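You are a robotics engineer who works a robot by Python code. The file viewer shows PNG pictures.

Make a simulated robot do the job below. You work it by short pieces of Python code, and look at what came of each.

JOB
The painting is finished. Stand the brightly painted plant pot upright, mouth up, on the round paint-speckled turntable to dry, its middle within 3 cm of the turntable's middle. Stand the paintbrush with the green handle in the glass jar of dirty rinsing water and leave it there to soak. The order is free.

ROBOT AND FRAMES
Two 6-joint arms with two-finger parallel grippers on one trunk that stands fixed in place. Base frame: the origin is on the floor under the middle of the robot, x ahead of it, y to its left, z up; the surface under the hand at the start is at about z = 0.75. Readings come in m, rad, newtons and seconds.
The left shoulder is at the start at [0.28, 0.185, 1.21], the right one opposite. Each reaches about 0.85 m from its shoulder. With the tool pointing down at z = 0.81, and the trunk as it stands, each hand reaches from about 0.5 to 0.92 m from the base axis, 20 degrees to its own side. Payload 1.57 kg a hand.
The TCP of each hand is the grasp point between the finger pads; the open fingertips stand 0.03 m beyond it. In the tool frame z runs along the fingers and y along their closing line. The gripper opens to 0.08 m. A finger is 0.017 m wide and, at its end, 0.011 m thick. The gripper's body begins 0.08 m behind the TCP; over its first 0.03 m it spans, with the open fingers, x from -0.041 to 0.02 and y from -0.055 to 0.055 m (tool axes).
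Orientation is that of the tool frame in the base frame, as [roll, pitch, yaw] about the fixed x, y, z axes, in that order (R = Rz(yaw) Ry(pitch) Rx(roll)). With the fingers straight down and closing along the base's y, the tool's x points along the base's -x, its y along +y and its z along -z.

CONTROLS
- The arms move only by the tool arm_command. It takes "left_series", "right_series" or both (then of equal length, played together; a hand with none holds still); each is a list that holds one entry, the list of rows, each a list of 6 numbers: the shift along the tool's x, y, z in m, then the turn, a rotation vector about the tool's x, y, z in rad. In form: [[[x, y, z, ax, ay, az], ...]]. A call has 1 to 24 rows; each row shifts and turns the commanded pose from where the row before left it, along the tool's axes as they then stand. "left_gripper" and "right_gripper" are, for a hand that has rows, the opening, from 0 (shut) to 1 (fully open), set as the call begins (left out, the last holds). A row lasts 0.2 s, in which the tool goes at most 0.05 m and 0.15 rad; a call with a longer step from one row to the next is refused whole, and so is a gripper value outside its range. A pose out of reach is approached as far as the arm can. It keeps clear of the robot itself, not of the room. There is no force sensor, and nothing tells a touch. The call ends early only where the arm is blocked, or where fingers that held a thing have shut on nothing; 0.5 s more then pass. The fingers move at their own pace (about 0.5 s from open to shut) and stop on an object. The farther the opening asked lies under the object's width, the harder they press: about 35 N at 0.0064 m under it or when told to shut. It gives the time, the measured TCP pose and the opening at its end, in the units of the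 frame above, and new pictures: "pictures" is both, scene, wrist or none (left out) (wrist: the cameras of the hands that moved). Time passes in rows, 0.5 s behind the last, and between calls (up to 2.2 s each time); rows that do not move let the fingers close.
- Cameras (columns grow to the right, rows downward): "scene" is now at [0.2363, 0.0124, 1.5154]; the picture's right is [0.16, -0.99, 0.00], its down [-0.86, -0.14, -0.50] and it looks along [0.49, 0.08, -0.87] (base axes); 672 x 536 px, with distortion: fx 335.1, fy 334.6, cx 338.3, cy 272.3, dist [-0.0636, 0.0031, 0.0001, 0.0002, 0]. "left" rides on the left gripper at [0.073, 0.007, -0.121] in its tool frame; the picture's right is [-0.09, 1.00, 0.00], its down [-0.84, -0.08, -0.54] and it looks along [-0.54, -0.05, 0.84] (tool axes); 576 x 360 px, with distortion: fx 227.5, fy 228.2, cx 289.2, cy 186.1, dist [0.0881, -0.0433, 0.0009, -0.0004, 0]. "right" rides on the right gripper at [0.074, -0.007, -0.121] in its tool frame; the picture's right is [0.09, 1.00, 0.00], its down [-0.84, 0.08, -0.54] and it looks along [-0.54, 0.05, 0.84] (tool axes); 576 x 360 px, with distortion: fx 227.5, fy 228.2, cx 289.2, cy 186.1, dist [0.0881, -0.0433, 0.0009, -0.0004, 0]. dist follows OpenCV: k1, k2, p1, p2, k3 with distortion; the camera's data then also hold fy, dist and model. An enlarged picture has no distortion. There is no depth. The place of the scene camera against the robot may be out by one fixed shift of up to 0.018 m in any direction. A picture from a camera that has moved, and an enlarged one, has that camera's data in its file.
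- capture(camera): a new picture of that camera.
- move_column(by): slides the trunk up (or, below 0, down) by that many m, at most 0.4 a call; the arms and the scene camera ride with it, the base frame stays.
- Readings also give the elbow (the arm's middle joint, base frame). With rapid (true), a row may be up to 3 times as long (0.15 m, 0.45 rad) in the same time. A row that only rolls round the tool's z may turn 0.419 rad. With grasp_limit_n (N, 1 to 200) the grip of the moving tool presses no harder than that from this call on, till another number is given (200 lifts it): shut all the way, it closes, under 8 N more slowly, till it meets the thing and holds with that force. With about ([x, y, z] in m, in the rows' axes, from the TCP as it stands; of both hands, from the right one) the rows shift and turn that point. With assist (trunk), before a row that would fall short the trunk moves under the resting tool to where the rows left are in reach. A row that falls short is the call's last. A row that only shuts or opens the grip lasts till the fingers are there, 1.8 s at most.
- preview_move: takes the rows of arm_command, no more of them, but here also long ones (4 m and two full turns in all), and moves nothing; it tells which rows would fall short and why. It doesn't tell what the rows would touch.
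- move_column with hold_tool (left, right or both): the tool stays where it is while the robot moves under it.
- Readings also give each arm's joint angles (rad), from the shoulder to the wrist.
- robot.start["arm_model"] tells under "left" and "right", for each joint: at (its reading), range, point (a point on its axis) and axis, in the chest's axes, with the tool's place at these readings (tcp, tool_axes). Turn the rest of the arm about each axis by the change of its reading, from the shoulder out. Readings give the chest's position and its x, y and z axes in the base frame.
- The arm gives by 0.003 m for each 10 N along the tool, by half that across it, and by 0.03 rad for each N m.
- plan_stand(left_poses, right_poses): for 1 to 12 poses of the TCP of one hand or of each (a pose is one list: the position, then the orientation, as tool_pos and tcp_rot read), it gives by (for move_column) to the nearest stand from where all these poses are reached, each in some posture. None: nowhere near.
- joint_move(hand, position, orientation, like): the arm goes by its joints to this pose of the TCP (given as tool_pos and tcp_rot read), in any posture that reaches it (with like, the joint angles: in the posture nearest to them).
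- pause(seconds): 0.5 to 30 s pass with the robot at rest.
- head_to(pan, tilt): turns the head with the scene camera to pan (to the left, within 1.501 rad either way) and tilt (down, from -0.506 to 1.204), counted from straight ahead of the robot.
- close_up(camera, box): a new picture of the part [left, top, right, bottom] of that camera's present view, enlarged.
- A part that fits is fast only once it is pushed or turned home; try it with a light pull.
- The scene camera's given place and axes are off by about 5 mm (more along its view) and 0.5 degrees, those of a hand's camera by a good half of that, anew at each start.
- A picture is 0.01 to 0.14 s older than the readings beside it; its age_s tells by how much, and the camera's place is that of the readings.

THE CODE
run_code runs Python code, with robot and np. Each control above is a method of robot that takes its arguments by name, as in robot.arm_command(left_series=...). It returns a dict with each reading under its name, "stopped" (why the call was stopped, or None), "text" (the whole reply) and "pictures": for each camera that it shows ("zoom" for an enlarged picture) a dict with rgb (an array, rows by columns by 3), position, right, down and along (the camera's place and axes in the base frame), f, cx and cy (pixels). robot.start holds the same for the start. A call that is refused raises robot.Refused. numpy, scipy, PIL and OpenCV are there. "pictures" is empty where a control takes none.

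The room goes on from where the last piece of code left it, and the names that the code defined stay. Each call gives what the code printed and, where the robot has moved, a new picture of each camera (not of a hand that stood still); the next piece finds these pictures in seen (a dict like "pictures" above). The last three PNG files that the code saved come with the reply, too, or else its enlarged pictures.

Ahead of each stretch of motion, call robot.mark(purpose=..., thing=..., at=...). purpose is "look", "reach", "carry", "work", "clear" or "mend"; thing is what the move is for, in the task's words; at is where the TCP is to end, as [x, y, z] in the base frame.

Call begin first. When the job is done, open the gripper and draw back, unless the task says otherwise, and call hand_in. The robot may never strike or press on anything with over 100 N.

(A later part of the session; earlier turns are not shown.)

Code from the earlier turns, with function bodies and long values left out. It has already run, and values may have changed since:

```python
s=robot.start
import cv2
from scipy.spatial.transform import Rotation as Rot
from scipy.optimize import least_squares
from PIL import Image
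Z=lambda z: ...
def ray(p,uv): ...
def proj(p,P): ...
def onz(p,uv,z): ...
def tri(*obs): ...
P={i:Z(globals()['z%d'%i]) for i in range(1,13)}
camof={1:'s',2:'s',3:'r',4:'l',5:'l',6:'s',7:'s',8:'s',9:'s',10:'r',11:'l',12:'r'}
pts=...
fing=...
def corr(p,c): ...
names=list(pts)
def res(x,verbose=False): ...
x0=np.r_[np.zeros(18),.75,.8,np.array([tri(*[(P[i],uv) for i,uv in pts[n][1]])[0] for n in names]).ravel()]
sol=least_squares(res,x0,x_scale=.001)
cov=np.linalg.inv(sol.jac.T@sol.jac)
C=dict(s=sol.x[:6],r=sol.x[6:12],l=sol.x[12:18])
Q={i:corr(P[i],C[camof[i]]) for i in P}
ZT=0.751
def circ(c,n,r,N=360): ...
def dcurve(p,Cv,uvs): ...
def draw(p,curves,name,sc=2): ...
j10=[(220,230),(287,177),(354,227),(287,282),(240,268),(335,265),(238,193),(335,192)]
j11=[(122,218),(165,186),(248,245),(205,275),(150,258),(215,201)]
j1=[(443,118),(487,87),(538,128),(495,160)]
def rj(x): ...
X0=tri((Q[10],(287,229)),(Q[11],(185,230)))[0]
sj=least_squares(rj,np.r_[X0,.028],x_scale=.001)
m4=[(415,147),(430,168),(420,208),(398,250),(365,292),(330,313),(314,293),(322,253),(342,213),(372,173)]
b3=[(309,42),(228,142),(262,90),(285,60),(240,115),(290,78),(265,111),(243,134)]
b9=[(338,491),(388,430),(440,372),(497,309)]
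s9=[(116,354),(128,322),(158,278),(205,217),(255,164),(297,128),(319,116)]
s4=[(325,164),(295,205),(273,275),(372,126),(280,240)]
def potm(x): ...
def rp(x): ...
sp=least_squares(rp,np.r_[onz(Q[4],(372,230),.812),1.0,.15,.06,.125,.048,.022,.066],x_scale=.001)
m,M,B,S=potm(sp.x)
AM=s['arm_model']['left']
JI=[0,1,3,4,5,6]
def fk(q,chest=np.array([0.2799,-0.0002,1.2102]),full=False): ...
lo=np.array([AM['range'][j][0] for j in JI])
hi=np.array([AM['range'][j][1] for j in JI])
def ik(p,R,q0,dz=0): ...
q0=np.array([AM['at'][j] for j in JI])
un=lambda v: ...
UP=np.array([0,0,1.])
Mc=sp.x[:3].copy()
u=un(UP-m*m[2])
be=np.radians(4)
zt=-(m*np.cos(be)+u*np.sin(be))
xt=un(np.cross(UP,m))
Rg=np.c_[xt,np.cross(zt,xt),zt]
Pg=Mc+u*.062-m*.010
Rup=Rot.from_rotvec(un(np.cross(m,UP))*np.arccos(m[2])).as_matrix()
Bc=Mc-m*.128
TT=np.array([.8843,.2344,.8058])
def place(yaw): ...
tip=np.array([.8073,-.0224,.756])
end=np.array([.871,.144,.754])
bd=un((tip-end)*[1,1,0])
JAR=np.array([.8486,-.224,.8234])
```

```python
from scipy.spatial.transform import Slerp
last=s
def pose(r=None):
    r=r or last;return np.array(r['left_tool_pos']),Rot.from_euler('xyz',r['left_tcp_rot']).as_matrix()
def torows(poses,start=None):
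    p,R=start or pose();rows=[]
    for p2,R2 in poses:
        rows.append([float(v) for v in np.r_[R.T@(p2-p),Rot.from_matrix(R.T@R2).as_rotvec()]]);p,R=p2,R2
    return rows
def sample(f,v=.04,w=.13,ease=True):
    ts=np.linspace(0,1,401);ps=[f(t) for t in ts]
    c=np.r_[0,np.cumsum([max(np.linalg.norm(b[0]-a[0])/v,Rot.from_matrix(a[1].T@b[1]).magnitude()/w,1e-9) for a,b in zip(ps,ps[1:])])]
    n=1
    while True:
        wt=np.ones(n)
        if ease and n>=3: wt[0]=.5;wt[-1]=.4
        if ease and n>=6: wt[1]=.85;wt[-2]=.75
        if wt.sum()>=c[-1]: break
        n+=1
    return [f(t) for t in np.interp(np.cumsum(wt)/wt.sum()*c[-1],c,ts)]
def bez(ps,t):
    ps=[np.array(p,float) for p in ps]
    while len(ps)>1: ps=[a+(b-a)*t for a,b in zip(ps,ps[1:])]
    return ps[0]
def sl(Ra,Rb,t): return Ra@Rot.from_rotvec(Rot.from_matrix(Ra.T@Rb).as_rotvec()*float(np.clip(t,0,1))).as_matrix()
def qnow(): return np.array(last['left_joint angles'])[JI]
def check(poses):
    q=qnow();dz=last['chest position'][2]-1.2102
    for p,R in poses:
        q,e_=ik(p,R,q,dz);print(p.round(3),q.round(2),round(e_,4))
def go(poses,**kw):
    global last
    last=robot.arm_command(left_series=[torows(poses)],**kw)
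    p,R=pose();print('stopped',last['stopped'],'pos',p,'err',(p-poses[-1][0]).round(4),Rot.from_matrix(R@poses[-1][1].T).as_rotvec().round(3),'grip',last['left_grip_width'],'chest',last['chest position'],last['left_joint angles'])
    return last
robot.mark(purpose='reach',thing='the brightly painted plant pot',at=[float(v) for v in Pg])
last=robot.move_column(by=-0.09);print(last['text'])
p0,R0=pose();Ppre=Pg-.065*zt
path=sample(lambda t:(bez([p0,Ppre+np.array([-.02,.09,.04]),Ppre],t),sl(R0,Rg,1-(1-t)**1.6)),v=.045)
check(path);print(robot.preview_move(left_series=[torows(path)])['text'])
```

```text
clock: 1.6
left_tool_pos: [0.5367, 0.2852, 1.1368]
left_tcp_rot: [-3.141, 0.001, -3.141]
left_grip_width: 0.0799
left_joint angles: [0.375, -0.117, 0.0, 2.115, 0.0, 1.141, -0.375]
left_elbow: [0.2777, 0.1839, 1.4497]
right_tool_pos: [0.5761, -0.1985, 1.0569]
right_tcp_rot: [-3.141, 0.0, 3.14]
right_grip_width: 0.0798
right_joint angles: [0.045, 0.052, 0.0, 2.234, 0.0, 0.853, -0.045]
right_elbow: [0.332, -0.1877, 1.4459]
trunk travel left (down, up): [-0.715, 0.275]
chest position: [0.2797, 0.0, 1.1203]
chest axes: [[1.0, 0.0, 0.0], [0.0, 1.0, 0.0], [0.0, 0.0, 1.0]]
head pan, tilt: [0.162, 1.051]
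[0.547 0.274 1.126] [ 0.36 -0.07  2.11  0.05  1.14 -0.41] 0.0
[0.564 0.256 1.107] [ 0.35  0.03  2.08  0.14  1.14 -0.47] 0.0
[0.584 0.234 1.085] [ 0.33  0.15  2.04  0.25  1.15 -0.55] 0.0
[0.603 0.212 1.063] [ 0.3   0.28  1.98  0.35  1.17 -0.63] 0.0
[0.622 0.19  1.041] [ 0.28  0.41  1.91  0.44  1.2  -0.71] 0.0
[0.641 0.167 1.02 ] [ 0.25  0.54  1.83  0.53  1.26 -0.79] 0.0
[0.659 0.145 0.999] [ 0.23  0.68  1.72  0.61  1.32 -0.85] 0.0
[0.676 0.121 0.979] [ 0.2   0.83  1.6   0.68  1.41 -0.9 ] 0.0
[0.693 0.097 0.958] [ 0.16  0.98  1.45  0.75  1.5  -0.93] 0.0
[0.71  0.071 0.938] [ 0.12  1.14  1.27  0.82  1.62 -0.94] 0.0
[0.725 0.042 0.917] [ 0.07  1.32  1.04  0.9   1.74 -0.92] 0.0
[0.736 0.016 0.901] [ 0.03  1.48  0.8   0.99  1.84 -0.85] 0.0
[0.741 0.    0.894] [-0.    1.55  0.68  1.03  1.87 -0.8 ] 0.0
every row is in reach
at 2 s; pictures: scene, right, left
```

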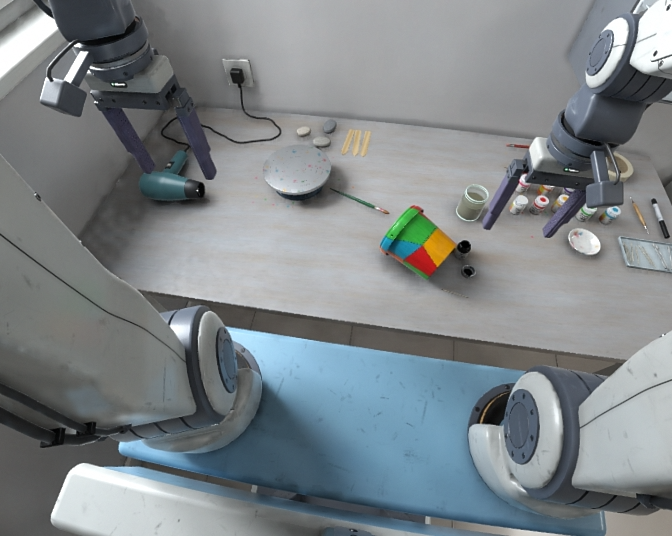

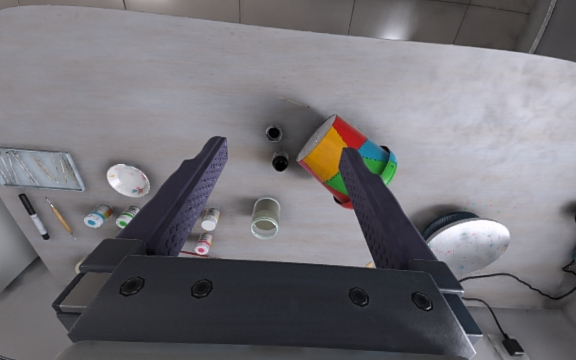

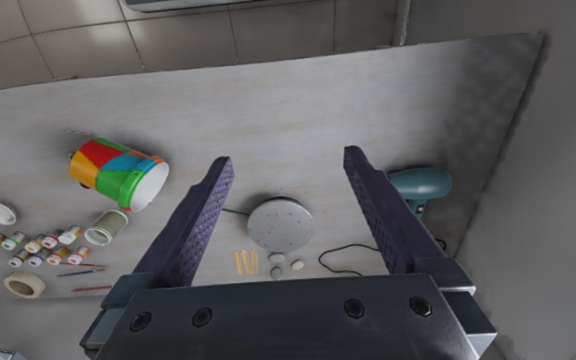

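```python
r=go(path,left_gripper=0.5,pictures='both')
pl=r['pictures']['left'];ps=r['pictures']['scene']
# left camera correction kept in tool axes
Rs=pose(s)[1];cl_t=np.r_[Rs.T@C['l'][:3],Rs.T@C['l'][3:]]
def corL(p):
    R=pose()[1];return corr(p,np.r_[R@cl_t[:3],R@cl_t[3:]])
draw(corL(pl),[M,S,Pg[None]],'a.png')
zz=corr(Z(robot.close_up(camera='scene',box=[320,170,470,290])),C['s'])
p,R=pose()
draw(zz,[M,S,Pg[None],np.array([p+R@[.007,.02,.03],p+R@[-.007,.02,.03]]),np.array([p+R@[.007,-.02,.03],p+R@[-.007,-.02,.03]])],'b.png',1)
```

```text
stopped None pos [0.7405 0.0017 0.8929] err [-0.0002  0.0016 -0.0008] [-0.001 -0.    -0.003] grip 0.0402 chest [0.2798, 0.0, 1.1204] [0.002, 1.559, 0.0, 0.668, 1.03, 1.876, -0.805]
at 5 s; pictures: scene, left, a.png, b.png
```

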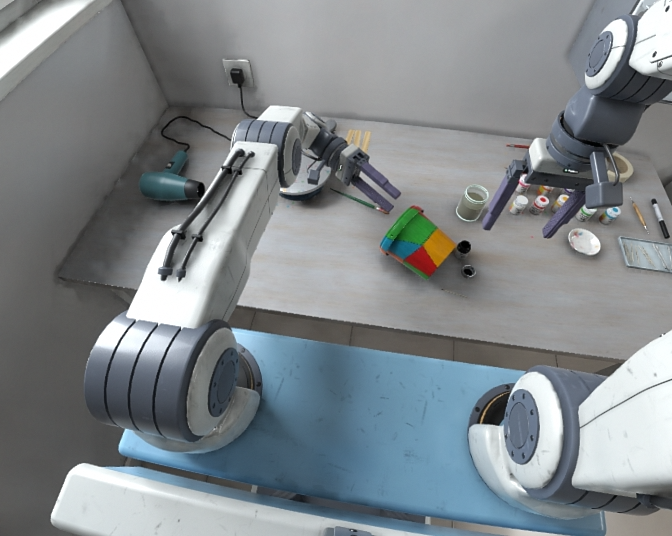

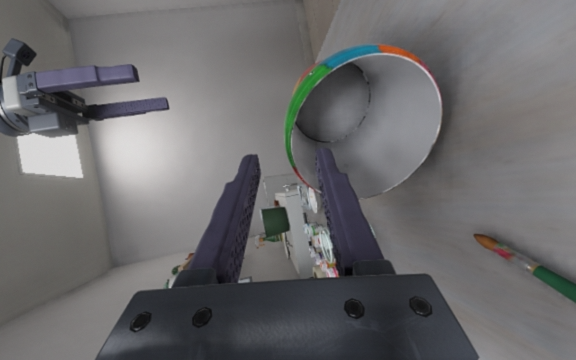

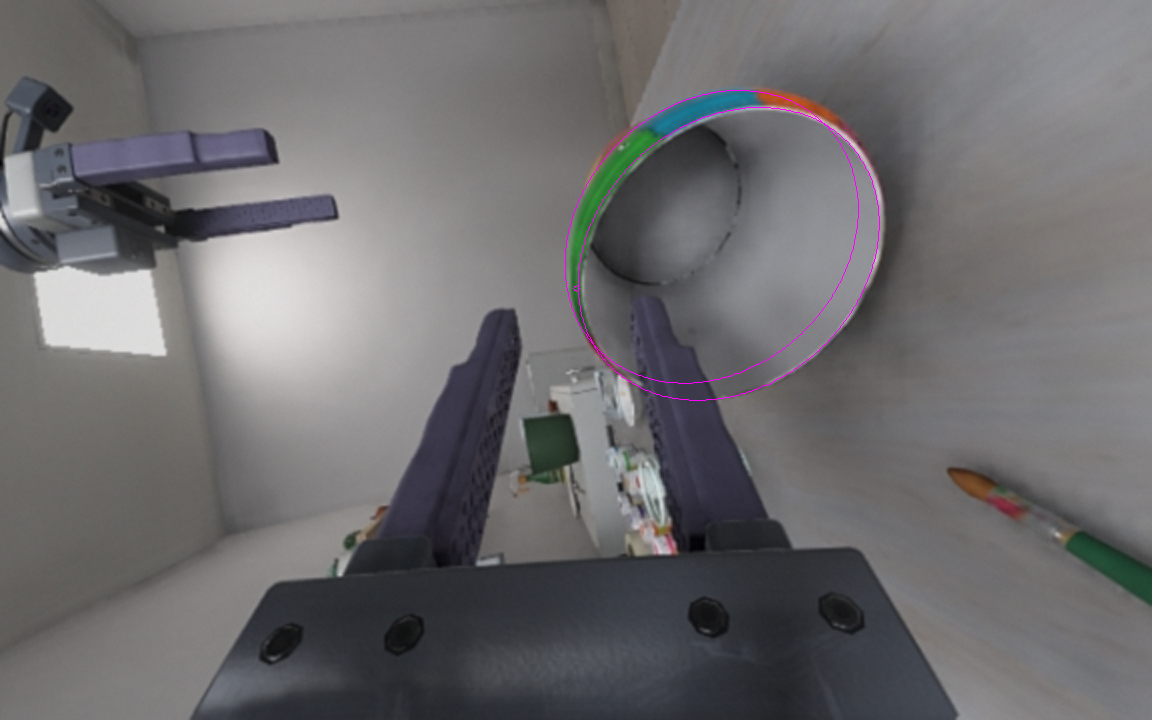

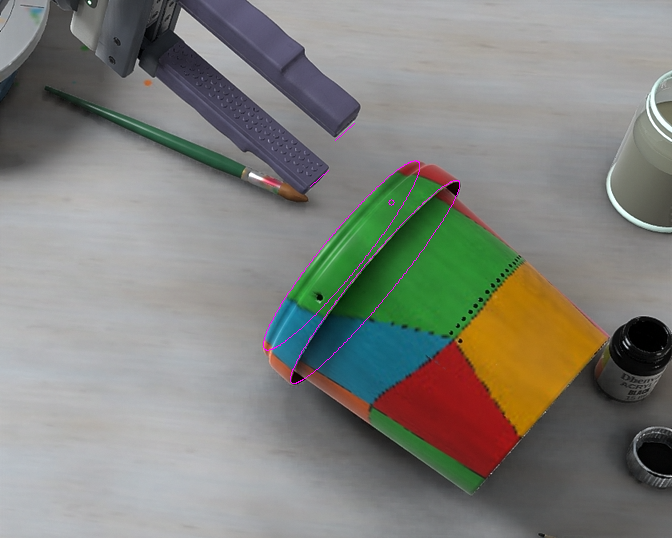

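```python
zb=corL(Z(robot.close_up(camera='left',box=[464,222,576,302])))
Pg2=Pg+np.array([0,0,.001])
p0,R0=pose()
go(sample(lambda t:(bez([p0,Pg2],t),sl(R0,Rg,t)),v=.024))
go([pose()],left_gripper=0.0,grasp_limit_n=22,pictures='both')
draw(corL(last['pictures']['left']),[M,S,B],'a.png')
zz=corr(Z(robot.close_up(camera='scene',box=[340,180,490,300])),C['s']);draw(zz,[M,S,B],'b.png',1)
draw(zb,[np.array([tip,end])],'c.png',1)
```

```text
stopped None pos [ 0.706  -0.0539  0.8816] err [ 0.0001 -0.0008  0.0004] [-0.002  0.002  0.   ] grip 0.0402 chest [0.2798, 0.0, 1.1204] [-0.099, 1.454, 0.0, 0.967, 1.072, 1.714, -0.939]
stopped None pos [ 0.7063 -0.0541  0.8816] err [ 0.0003 -0.0002  0.    ] [ 0.    -0.001 -0.   ] grip 0.0091 chest [0.2798, 0.0, 1.1204] [-0.099, 1.454, 0.0, 0.965, 1.07, 1.714, -0.937]
at 8 s; pictures: scene, left, a.png, b.png, c.png
```

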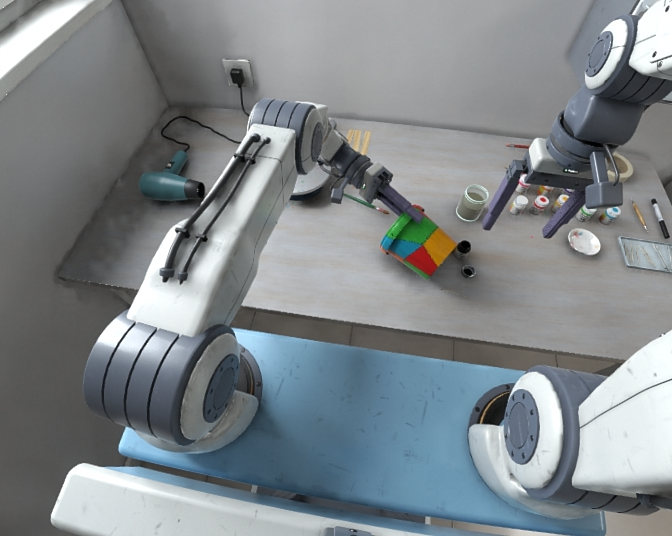

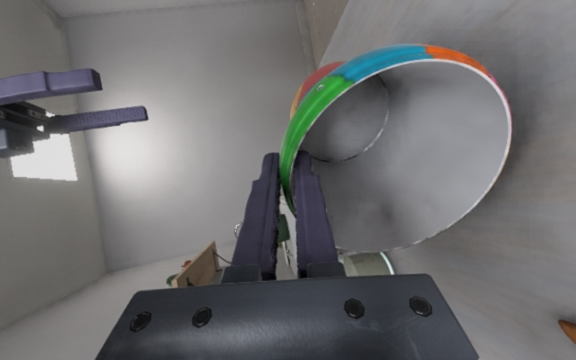

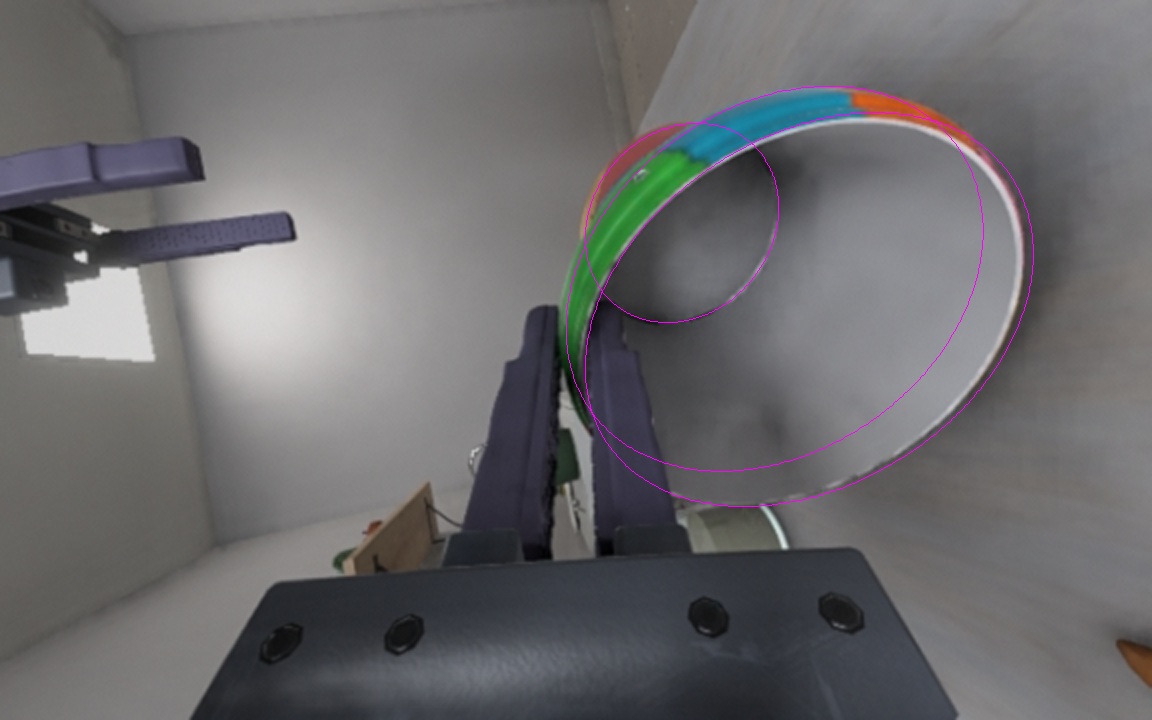

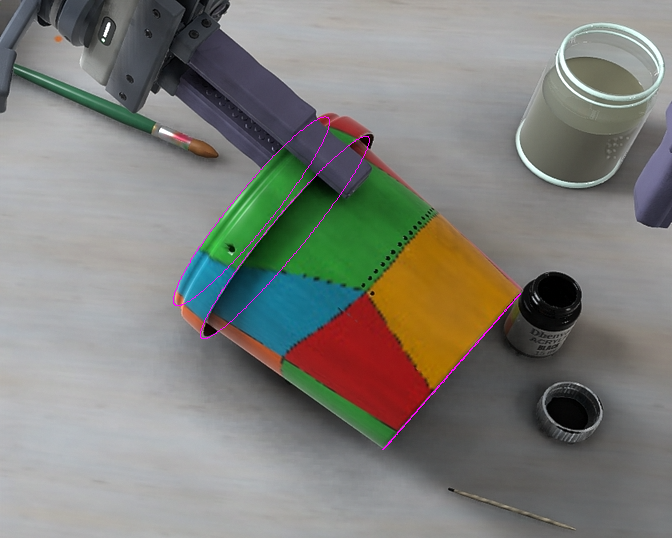

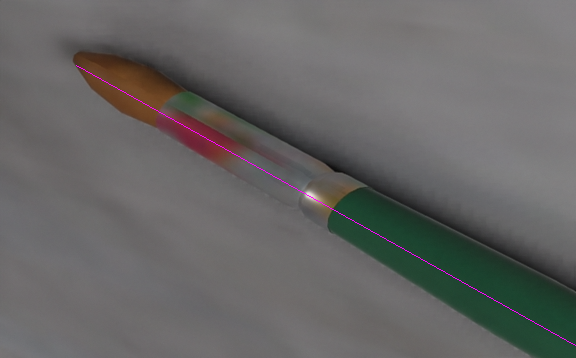

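```python
p0,R0=pose()
pot_t=np.vstack([M,S,B])-p0;pot_t=pot_t@R0
Pp,Rp=place(-25);Ph=Pp+[0,0,.03]
ss=lambda t:(lambda x:x*x*(3-2*x))(np.clip(t,0,1))
def f(t):
    k=np.clip((t-.06)/.88,0,1);k=.5*k+.5*ss(k)
    return bez([p0,p0+[.005,.01,.13],Ph+[-.035,-.08,.06],Ph],t),sl(R0,Rp,k)
path=sample(f,v=.035,w=.12)
for p,R in path:
    w=pot_t@R.T+p;near=np.linalg.norm(w[:,:2]-TT[:2],axis=1)<.1
    print(w[:,2].min().round(3),w[near,2].min().round(3) if near.any() else None,np.linalg.norm(w-[.7127,-.2009,.787],axis=1).min().round(3))
check(path);print(robot.preview_move(left_series=[torows(path)])['text'])
```

```text
0.77 None 0.046
0.791 None 0.062
0.803 None 0.086
0.811 None 0.11
0.816 None 0.135
0.819 None 0.159
0.823 None 0.183
0.827 None 0.207
0.831 None 0.232
0.835 0.922 0.258
0.84 0.933 0.286
0.844 0.844 0.317
0.848 0.848 0.349
0.849 0.849 0.386
0.843 0.843 0.412
0.836 0.836 0.422
[ 0.707 -0.052  0.898] [-0.1   1.41  1.    1.07  1.72 -0.93] 0.0
[ 0.712 -0.044  0.924] [-0.09  1.31  1.06  1.02  1.7  -0.92] 0.0
[ 0.719 -0.03   0.947] [-0.08  1.22  1.09  0.93  1.67 -0.91] 0.0
[ 0.726 -0.015  0.961] [-0.07  1.15  1.09  0.85  1.65 -0.9 ] 0.0
[ 0.734 -0.     0.972] [-0.06  1.1   1.09  0.76  1.62 -0.9 ] 0.0
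[0.742 0.015 0.98 ] [-0.06  1.05  1.08  0.68  1.59 -0.9 ] 0.0
[0.75  0.032 0.985] [-0.06  1.01  1.08  0.59  1.55 -0.91] 0.0
[0.758 0.048 0.989] [-0.06  0.97  1.09  0.51  1.51 -0.92] 0.0
[0.767 0.066 0.991] [-0.06  0.94  1.1   0.42  1.45 -0.93] 0.0
[0.776 0.084 0.992] [-0.05  0.91  1.13  0.34  1.39 -0.94] 0.0
[0.785 0.103 0.991] [-0.05  0.88  1.16  0.26  1.31 -0.96] 0.0
[0.795 0.123 0.987] [-0.05  0.85  1.2   0.17  1.22 -0.97] 0.0
[0.806 0.145 0.982] [-0.04  0.83  1.24  0.09  1.12 -0.97] 0.0
[0.818 0.171 0.972] [-0.03  0.83  1.29 -0.    1.01 -0.98] 0.0
[0.827 0.191 0.961] [-0.    0.84  1.29 -0.05  0.94 -0.99] 0.0
[0.832 0.202 0.954] [ 0.02  0.87  1.27 -0.04  0.94 -1.01] 0.0
every row is in reach
at 8 s; pictures: scene
```

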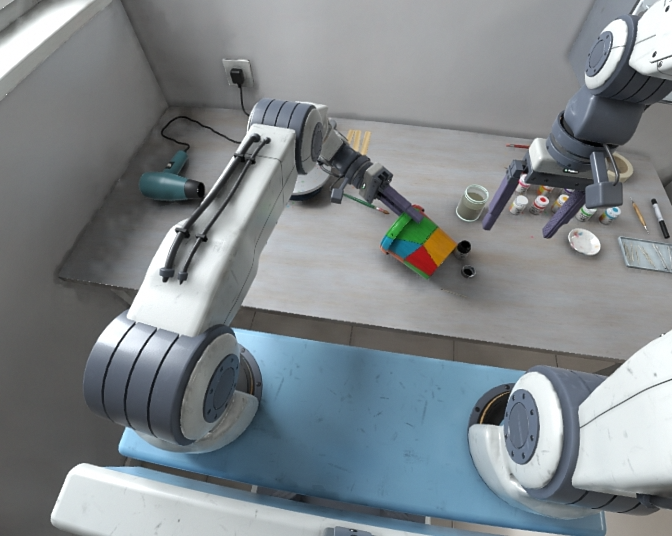

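```python
robot.mark(purpose='carry',thing='the brightly painted plant pot',at=[float(v) for v in Pp])
go(path,pictures='both')
p,R=pose();w=(pot_t@R.T+p).reshape(3,-1,3);TC=circ(TT,UP,.0893)
wl=corL(last['pictures']['left']);draw(wl,list(w)+[TC],'a.png')
zs=corr(Z(robot.close_up(camera='scene',box=[235,100,375,212])),C['s']);draw(zs,list(w)+[TC],'b.png',1)
zr=corr(Z(robot.close_up(camera='right',box=[410,195,576,330])),C['r']);draw(zr,list(w)+[TC],'c.png',2)
```

```text
stopped None pos [0.8316 0.2027 0.9534] err [-0.      0.001  -0.0004] [ 0.003 -0.    -0.   ] grip 0.0091 chest [0.2798, 0.0, 1.1204] [0.016, 0.869, 0.0, 1.271, -0.049, 0.942, -1.004]
at 12 s; pictures: scene, left, a.png, b.png, c.png
```

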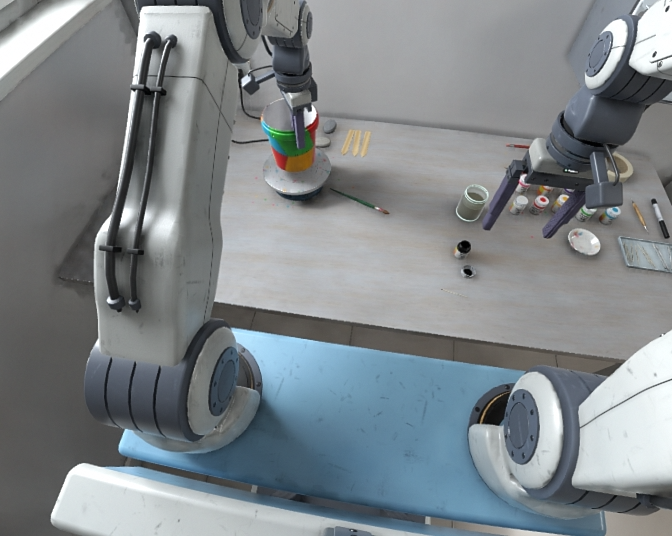

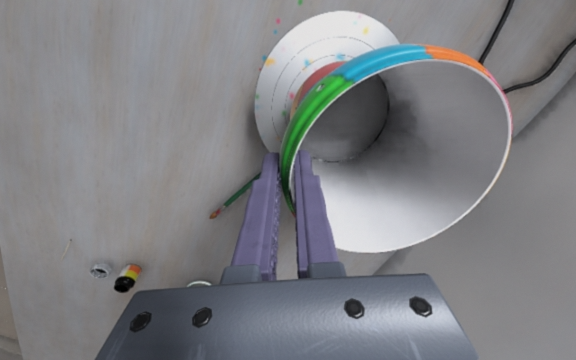

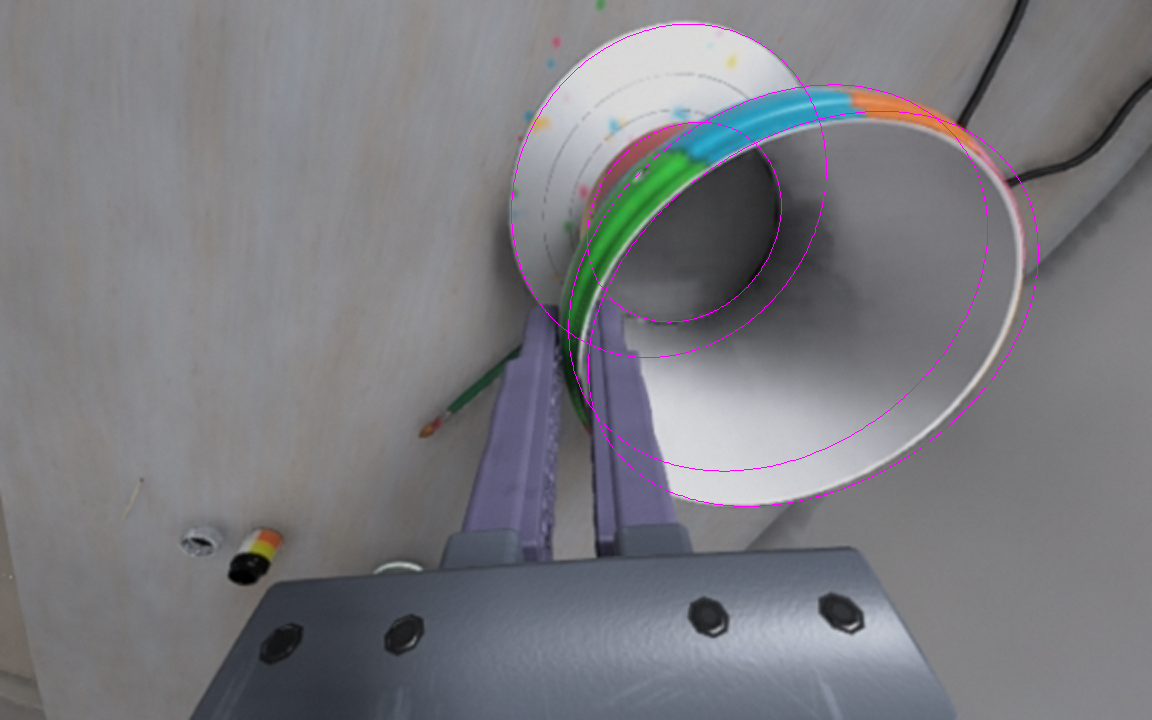

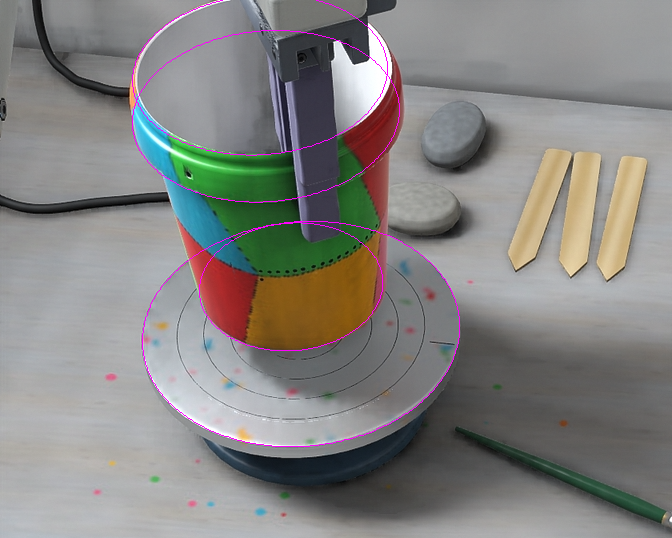

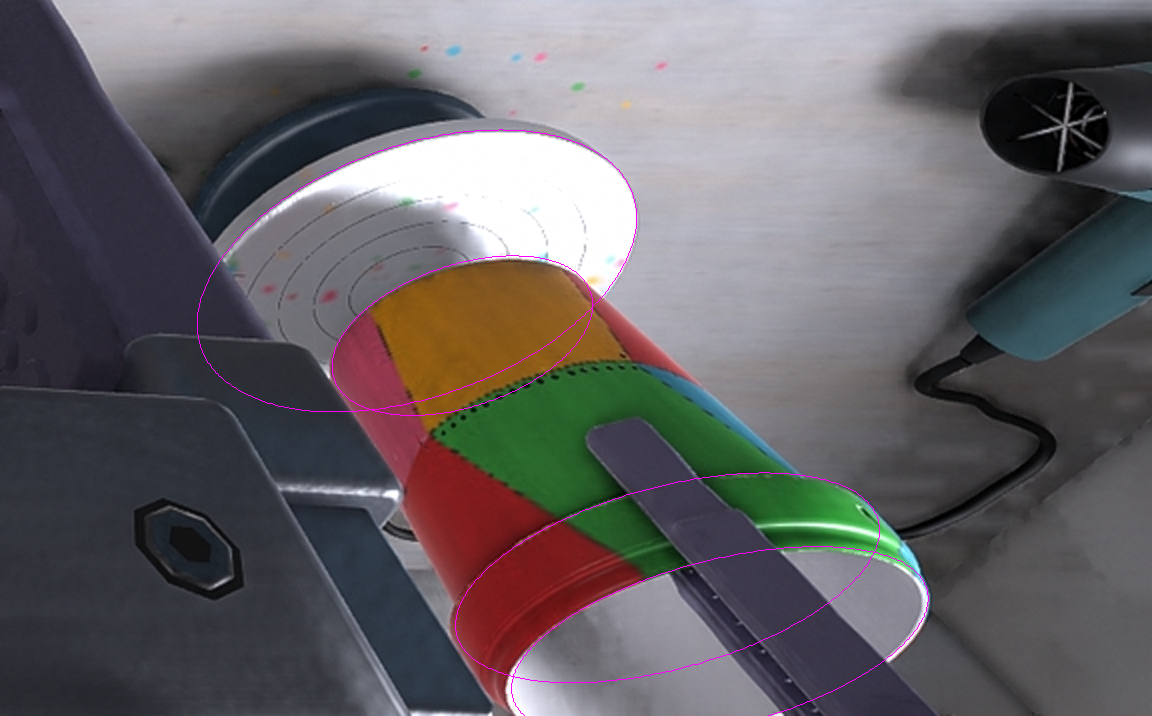

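```python
print(w[2].mean(0),w[2][:,2].min(),w[2][:,2].max())
p0,R0=pose()
go([(p0-UP*d_,R0) for d_ in (.012,.022,.028,.031)],pictures='both')
p,R=pose();w=(pot_t@R.T+p).reshape(3,-1,3);print(w[2].mean(0))
zs=corr(Z(robot.close_up(camera='scene',box=[235,100,375,212])),C['s']);draw(zs,[w[0],TC],'b.png',2)
zr=corr(Z(robot.close_up(camera='right',box=[410,195,576,330])),C['r']);draw(zr,[w[0],TC],'c.png',2)
```

```text
[0.88455015 0.23672493 0.83609405] 0.8358844531903551 0.8363040769938896
stopped None pos [0.8318 0.2016 0.9228] err [ 0.0002 -0.0011  0.0004] [-0.002 -0.001  0.   ] grip 0.0091 chest [0.2798, 0.0, 1.1204] [0.014, 0.918, 0.0, 1.288, -0.051, 0.876, -0.998]
[0.88487382 0.23542556 0.80549228]
at 13 s; pictures: scene, left, b.png, c.png
```

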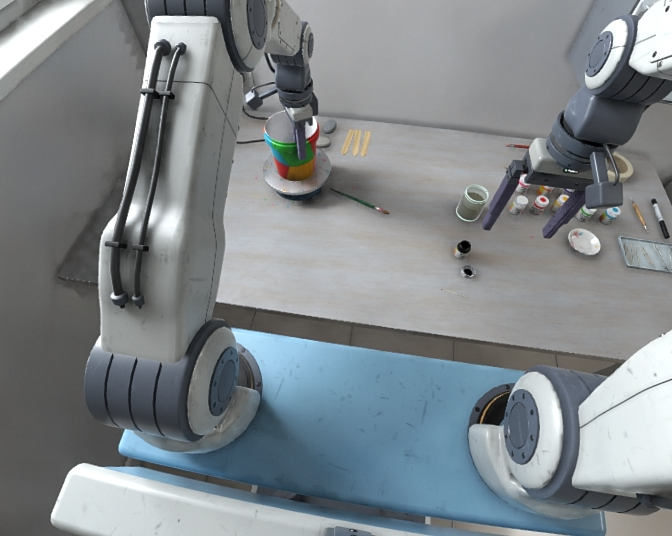

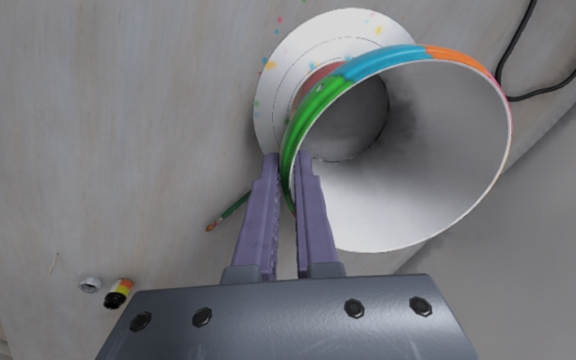

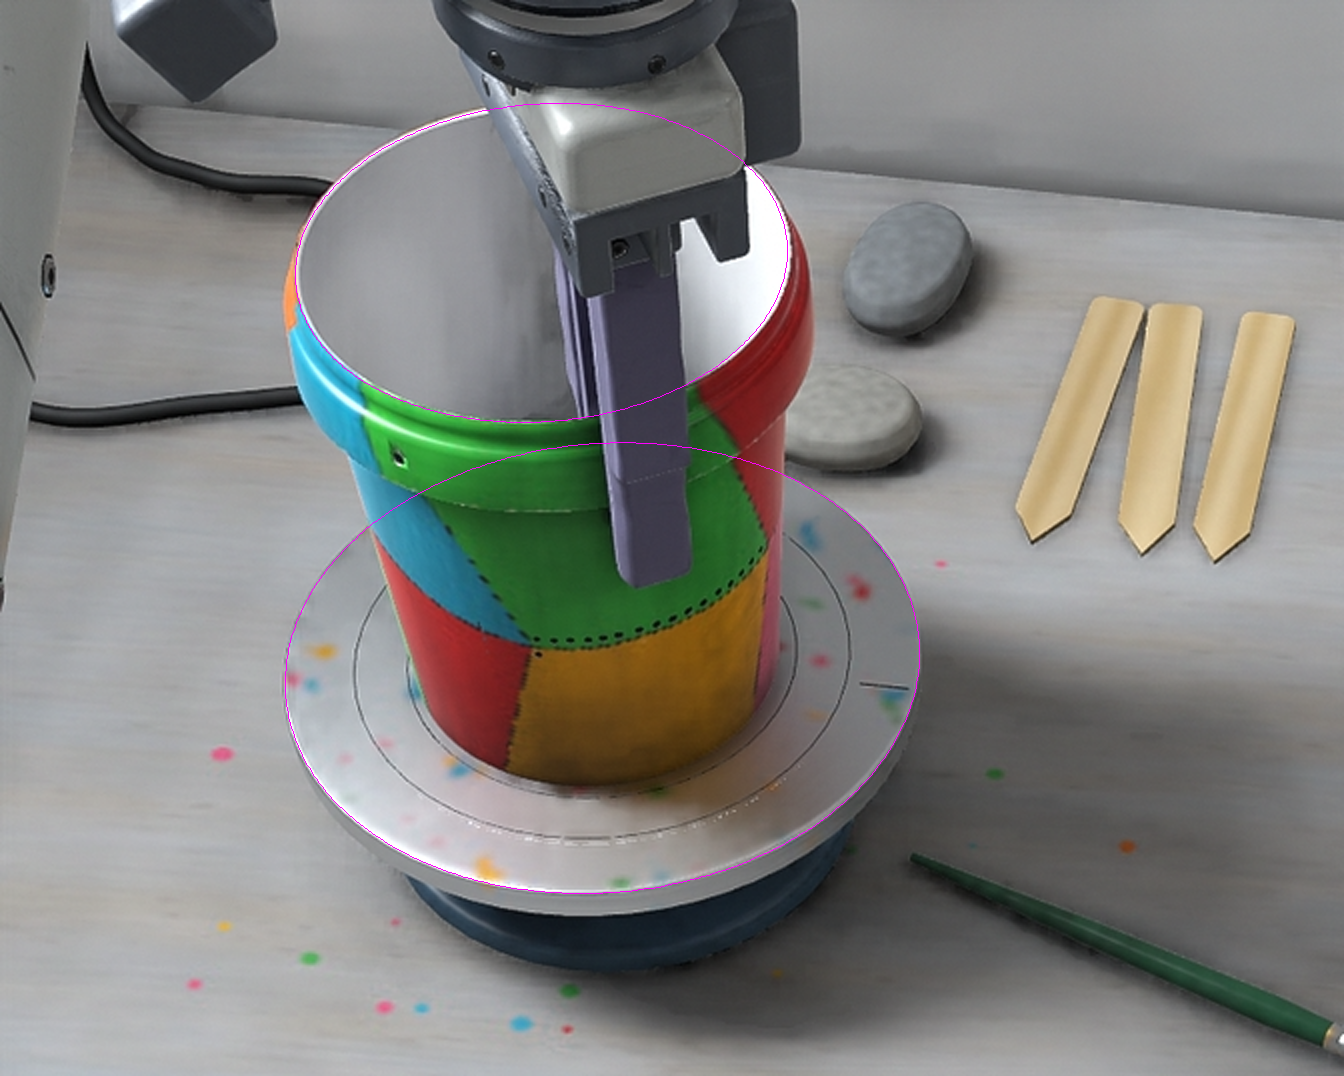

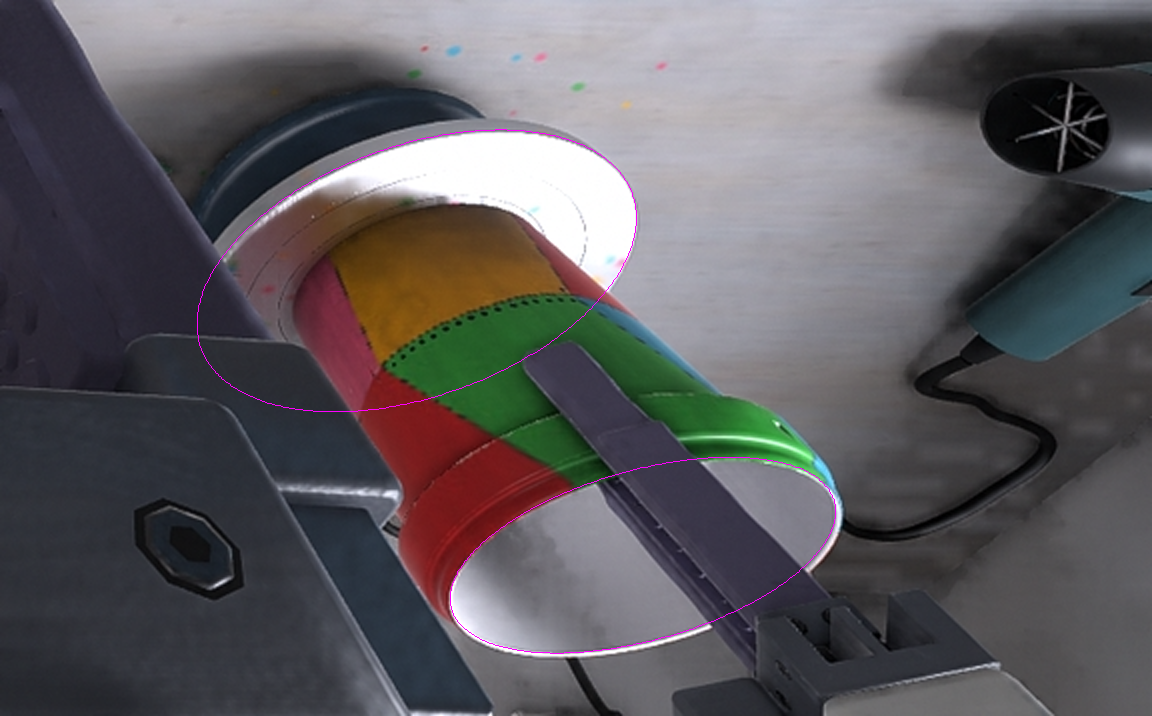

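```python
p0,R0=pose()
robot.mark(purpose='clear',thing='the brightly painted plant pot',at=[float(v) for v in p0-R0[:,2]*.06])
go([(p0,R0)],left_gripper=0.4,pictures='both')
p0,R0=pose()
Rb=np.c_[bd,np.cross(-UP,bd),-UP];Pb=tip-bd*.11;Pb[2]=.783
Pbh=Pb+UP*.045
p1=p0-R0[:,2]*.055
up=[(p0-R0[:,2]*d_,R0) for d_ in (.02,.045)]
path=up+sample(lambda t:(bez([up[-1][0],p1+[-.008,-.008,.075],Pbh+[-.03,.0,.16],Pbh],t),sl(R0,Rb,t)),v=.04,w=.145)
check(path);print(len(path),robot.preview_move(left_series=[torows(path)])['text'])
def box(x,y,z,n=6): return np.array(np.meshgrid(np.linspace(*x,n),np.linspace(*y,n),np.linspace(*z,2*n))).reshape(3,-1).T
def hand(g): return dict(f=np.vstack([box((-.009,.009),(g/2,g/2+.013),(-.08,.03)),box((-.009,.009),(-g/2-.013,-g/2),(-.08,.03))]),body=box((-.045,.04),(-.055,.055),(-.23,-.08)),cam=box((.04,.105),(-.025,.04),(-.17,-.10)))
potw=np.vstack([circ(TT+UP*h,UP,r_,60) for h,r_ in [(0,.09),(.0,.05),(.03,.053),(.06,.055),(.09,.058),(.106,.066),(.12,.065),(.128,.061)]])
from scipy.spatial import cKDTree
kt=cKDTree(potw)
for p,R in path+[(Pb,Rb)]: print({k:round(kt.query(v@R.T+p)[0].min(),3) for k,v in hand(.032).items()})
```

```text
stopped None pos [0.8314 0.2015 0.9223] err [-0.0004 -0.0001 -0.0005] [ 0.002 -0.001  0.002] grip 0.0321 chest [0.2798, 0.0, 1.1204] [0.014, 0.916, 0.0, 1.292, -0.051, 0.873, -0.998]
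[0.83  0.201 0.942] [ 0.01  0.88  1.29 -0.05  0.91 -1.  ] 0.0
[0.829 0.2   0.967] [ 0.01  0.84  1.28 -0.05  0.96 -1.  ] 0.0
[0.828 0.199 0.975] [ 0.01  0.83  1.28 -0.05  0.98 -0.92] 0.0
[0.827 0.195 0.986] [ 0.    0.81  1.27 -0.05  1.01 -0.8 ] 0.0
[0.825 0.19  0.996] [-0.01  0.8   1.26 -0.05  1.04 -0.64] 0.0
[0.824 0.182 1.002] [-0.02  0.79  1.25 -0.05  1.06 -0.48] 0.0
[0.823 0.173 1.005] [-0.04  0.79  1.24 -0.05  1.08 -0.33] 0.0
[0.823 0.163 1.004] [-0.06  0.8   1.23 -0.05  1.09 -0.16] 0.0
[0.823 0.152 1.   ] [-0.08  0.81  1.22 -0.05  1.09 -0.  ] 0.0
[0.823 0.141 0.993] [-0.1   0.82  1.22 -0.05  1.09  0.16] 0.0
[0.824 0.13  0.983] [-0.12  0.85  1.21 -0.04  1.08  0.32] 0.0
[0.825 0.119 0.97 ] [-0.13  0.87  1.2  -0.04  1.06  0.48] 0.0
[0.827 0.109 0.954] [-0.15  0.91  1.18 -0.03  1.04  0.63] 0.0
[0.829 0.1   0.935] [-0.16  0.95  1.17 -0.03  1.02  0.79] 0.0
[0.832 0.092 0.913] [-0.17  1.    1.14 -0.02  1.    0.94] 0.0
[0.836 0.086 0.889] [-0.18  1.06  1.11 -0.02  0.97  1.09] 0.0
[0.84  0.082 0.862] [-0.18  1.13  1.06 -0.01  0.95  1.23] 0.0
[0.844 0.081 0.84 ] [-0.18  1.19  1.01 -0.    0.94  1.33] 0.0
[0.847 0.08  0.828] [-0.18  1.23  0.98  0.    0.93  1.39] 0.0
19 every row is in reach
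{'f': np.float64(0.012), 'body': np.float64(0.089), 'cam': np.float64(0.11)}
{'f': np.float64(0.014), 'body': np.float64(0.114), 'cam': np.float64(0.135)}
{'f': np.float64(0.017), 'body': np.float64(0.122), 'cam': np.float64(0.142)}
{'f': np.float64(0.024), 'body': np.float64(0.133), 'cam': np.float64(0.154)}
{'f': np.float64(0.033), 'body': np.float64(0.143), 'cam': np.float64(0.164)}
{'f': np.float64(0.039), 'body': np.float64(0.149), 'cam': np.float64(0.171)}
{'f': np.float64(0.042), 'body': np.float64(0.152), 'cam': np.float64(0.174)}
{'f': np.float64(0.042), 'body': np.float64(0.152), 'cam': np.float64(0.175)}
{'f': np.float64(0.04), 'body': np.float64(0.148), 'cam': np.float64(0.174)}
{'f': np.float64(0.037), 'body': np.float64(0.142), 'cam': np.float64(0.171)}
{'f': np.float64(0.037), 'body': np.float64(0.132), 'cam': np.float64(0.166)}
{'f': np.float64(0.041), 'body': np.float64(0.119), 'cam': np.float64(0.16)}
{'f': np.float64(0.048), 'body': np.float64(0.103), 'cam': np.float64(0.154)}
{'f': np.float64(0.057), 'body': np.float64(0.086), 'cam': np.float64(0.148)}
{'f': np.float64(0.066), 'body': np.float64(0.068), 'cam': np.float64(0.142)}
{'f': np.float64(0.073), 'body': np.float64(0.055), 'cam': np.float64(0.138)}
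{'f': np.float64(0.061), 'body': np.float64(0.047), 'cam': np.float64(0.134)}
{'f': np.float64(0.058), 'body': np.float64(0.047), 'cam': np.float64(0.133)}
{'f': np.float64(0.059), 'body': np.float64(0.047), 'cam': np.float64(0.132)}
{'f': np.float64(0.059), 'body': np.float64(0.047), 'cam': np.float64(0.132)}
at 13 s; pictures: scene, left
```

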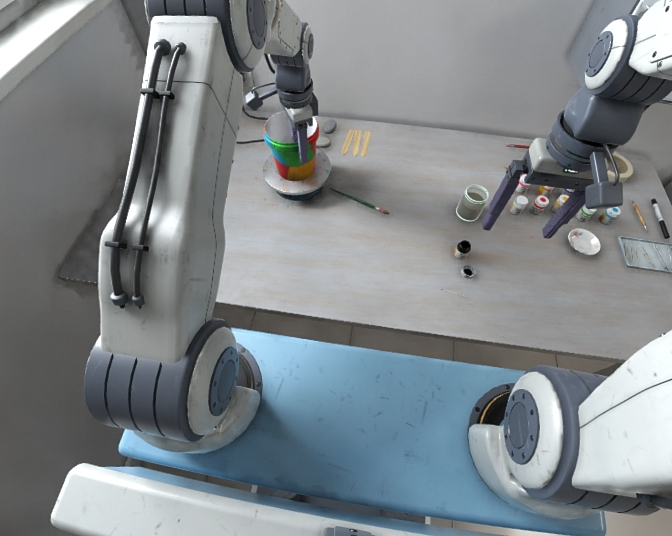

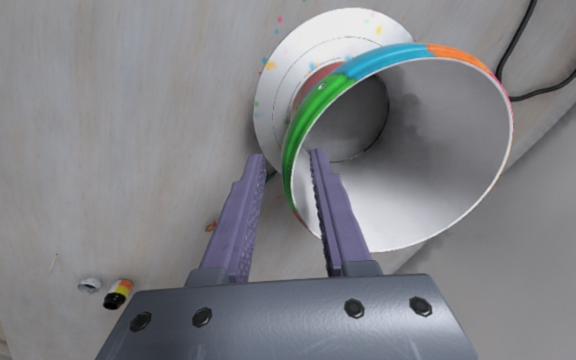

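```python
robot.mark(purpose='reach',thing='the paintbrush with the green handle',at=[float(v) for v in Pb])
go(path,pictures='both')
p,R=pose()
ft=lambda g,dz=0:[np.array([p+R@[.007,sg*g/2,.03+dz],p+R@[-.007,sg*g/2,.03+dz]]) for sg in(1,-1)]
zl=corL(Z(robot.close_up(camera='left',box=[170,0,410,190])));draw(zl,[np.array([tip,end])]+ft(.032)+ft(.032,.045),'a.png',2)
zs=corr(Z(robot.close_up(camera='scene',box=[300,140,412,230])),C['s']);draw(zs,[np.array([tip,end])]+ft(.032)+ft(.032,.045),'b.png',2)
```

```text
stopped None pos [0.8461 0.0808 0.8281] err [-0.0005  0.0005  0.0001] [0.002 0.003 0.002] grip 0.0321 chest [0.2798, 0.0, 1.1204] [-0.182, 1.225, 0.0, 0.983, 0.0, 0.937, 1.388]
at 18 s; pictures: scene, left, a.png, b.png
```

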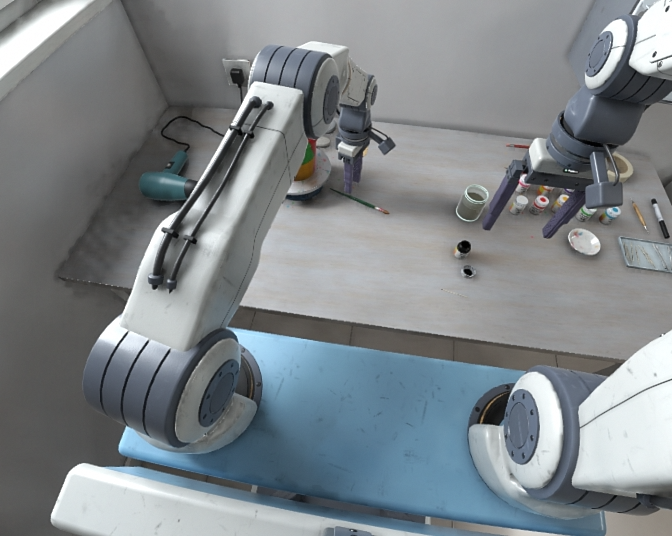

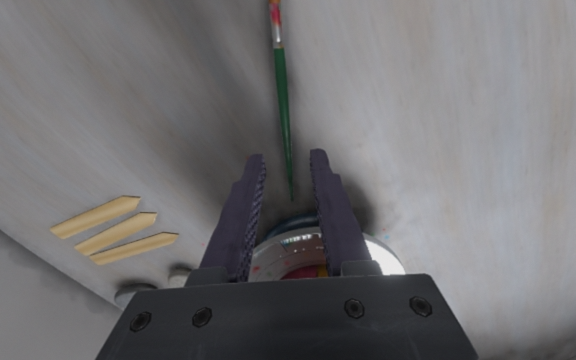

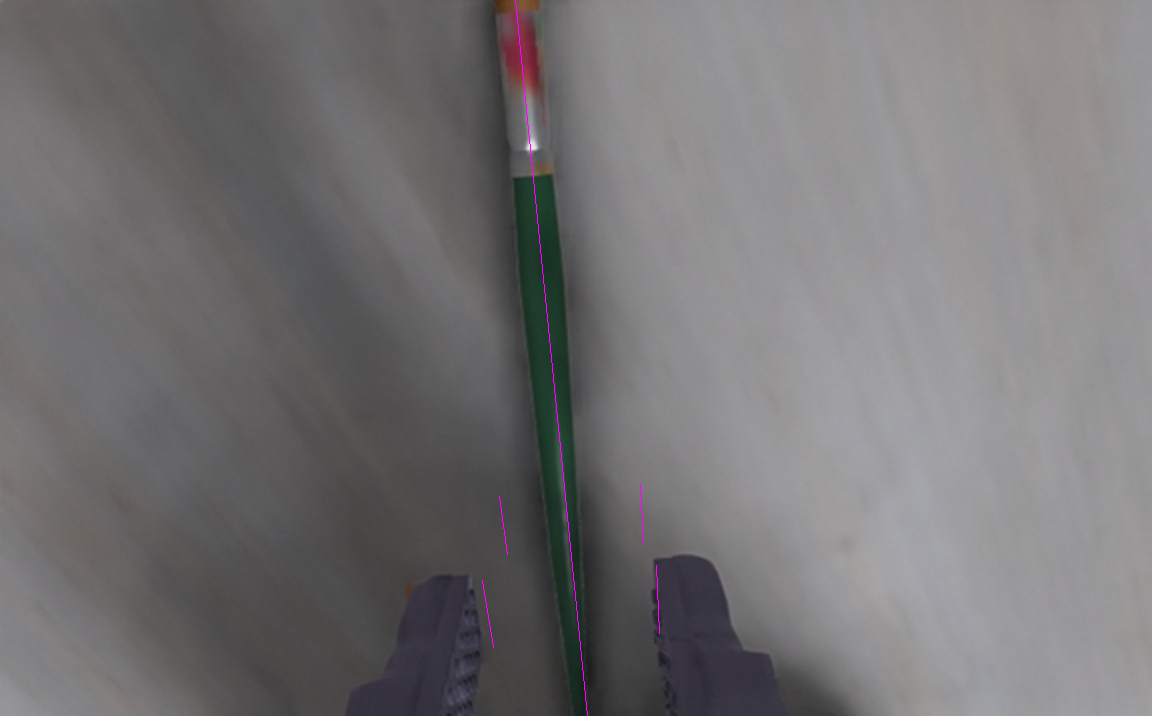

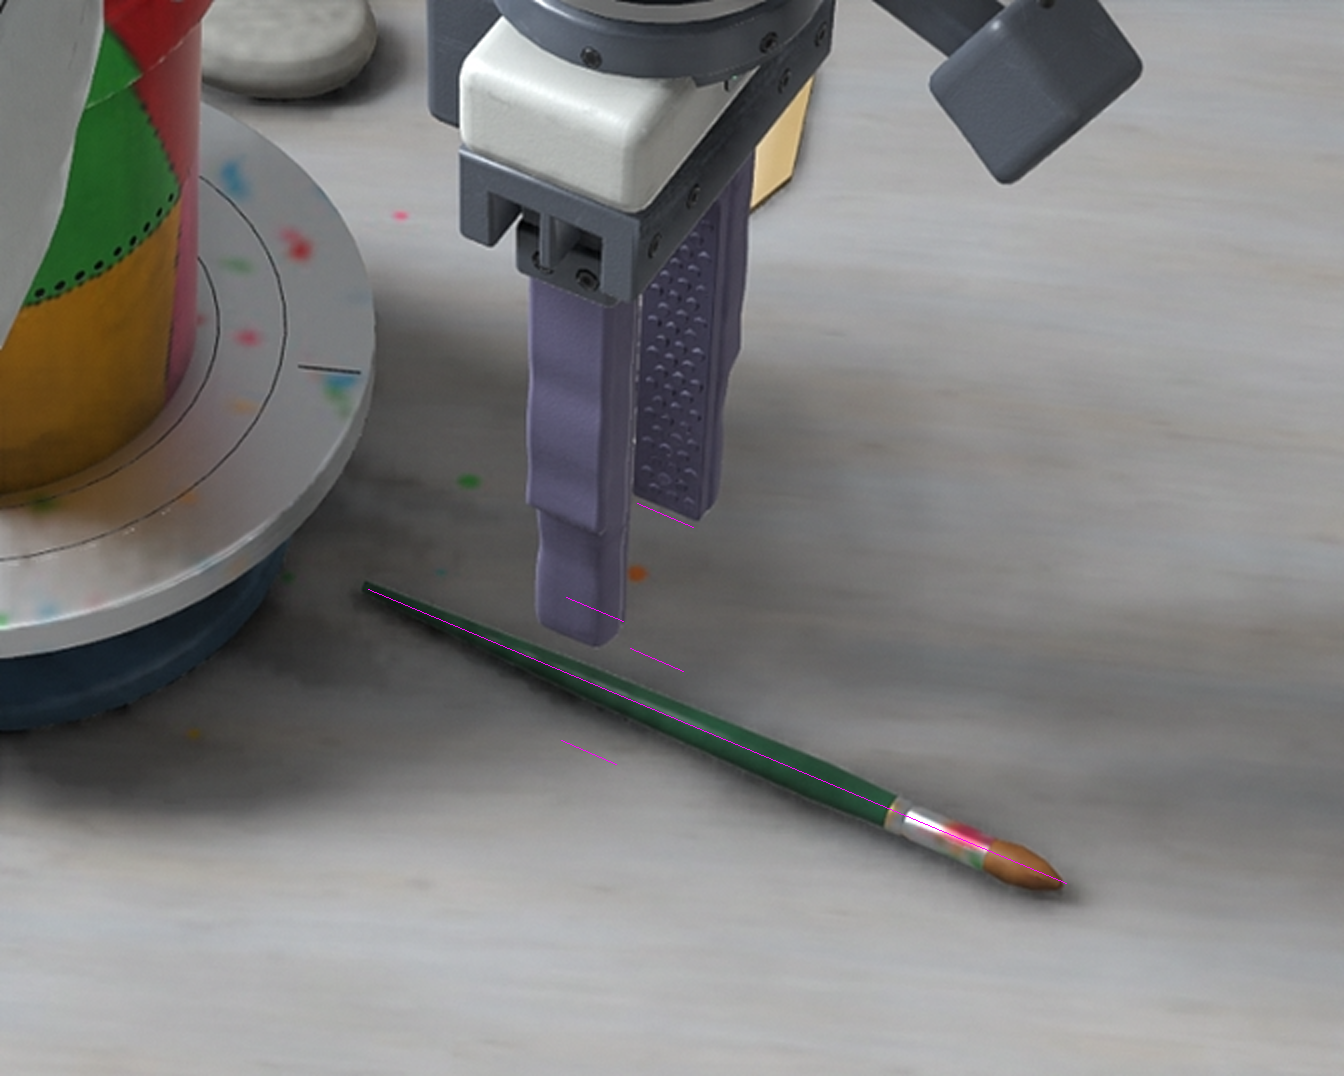

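```python
print(tri((zl,(205,296)),(zs,(318.5,287))),tri((zl,(266.5,88)),(zs,(445,405)),(zb,(347,208))))
p0,R0=pose();Pb2=np.array([.8466,.0803,.7816])
go([(bez([p0,Pb2],t),sl(R0,Rb,t)) for t in (.35,.7,.92,1)])
go([pose()],left_gripper=0.0,grasp_limit_n=20,pictures='both')
p,R=pose()
zl=corL(Z(robot.close_up(camera='left',box=[170,0,410,230])));draw(zl,[np.array([tip,end])],'a.png',2)
zs=corr(Z(robot.close_up(camera='scene',box=[300,140,412,230])),C['s']);draw(zs,[np.array([tip,end])],'b.png',2)
```

```text
(array([0.8917, 0.0831, 0.7467]), [0.0006, 0.0006]) (array([0.8214, 0.017 , 0.7562]), [0.0008, 0.0008, 0.001])
stopped None pos [0.8465 0.0803 0.783 ] err [-0.0001  0.      0.0014] [0.002 0.003 0.   ] grip 0.0321 chest [0.2798, 0.0, 1.1204] [-0.183, 1.34, 0.0, 0.904, -0.002, 0.904, 1.388]
stopped None pos [0.8483 0.0812 0.7812] err [ 0.0018  0.0009 -0.0018] [0. 0. 0.] grip 0.0066 chest [0.2798, 0.0, 1.1204] [-0.182, 1.344, 0.0, 0.899, -0.002, 0.906, 1.386]
at 21 s; pictures: scene, left, a.png, b.png
```

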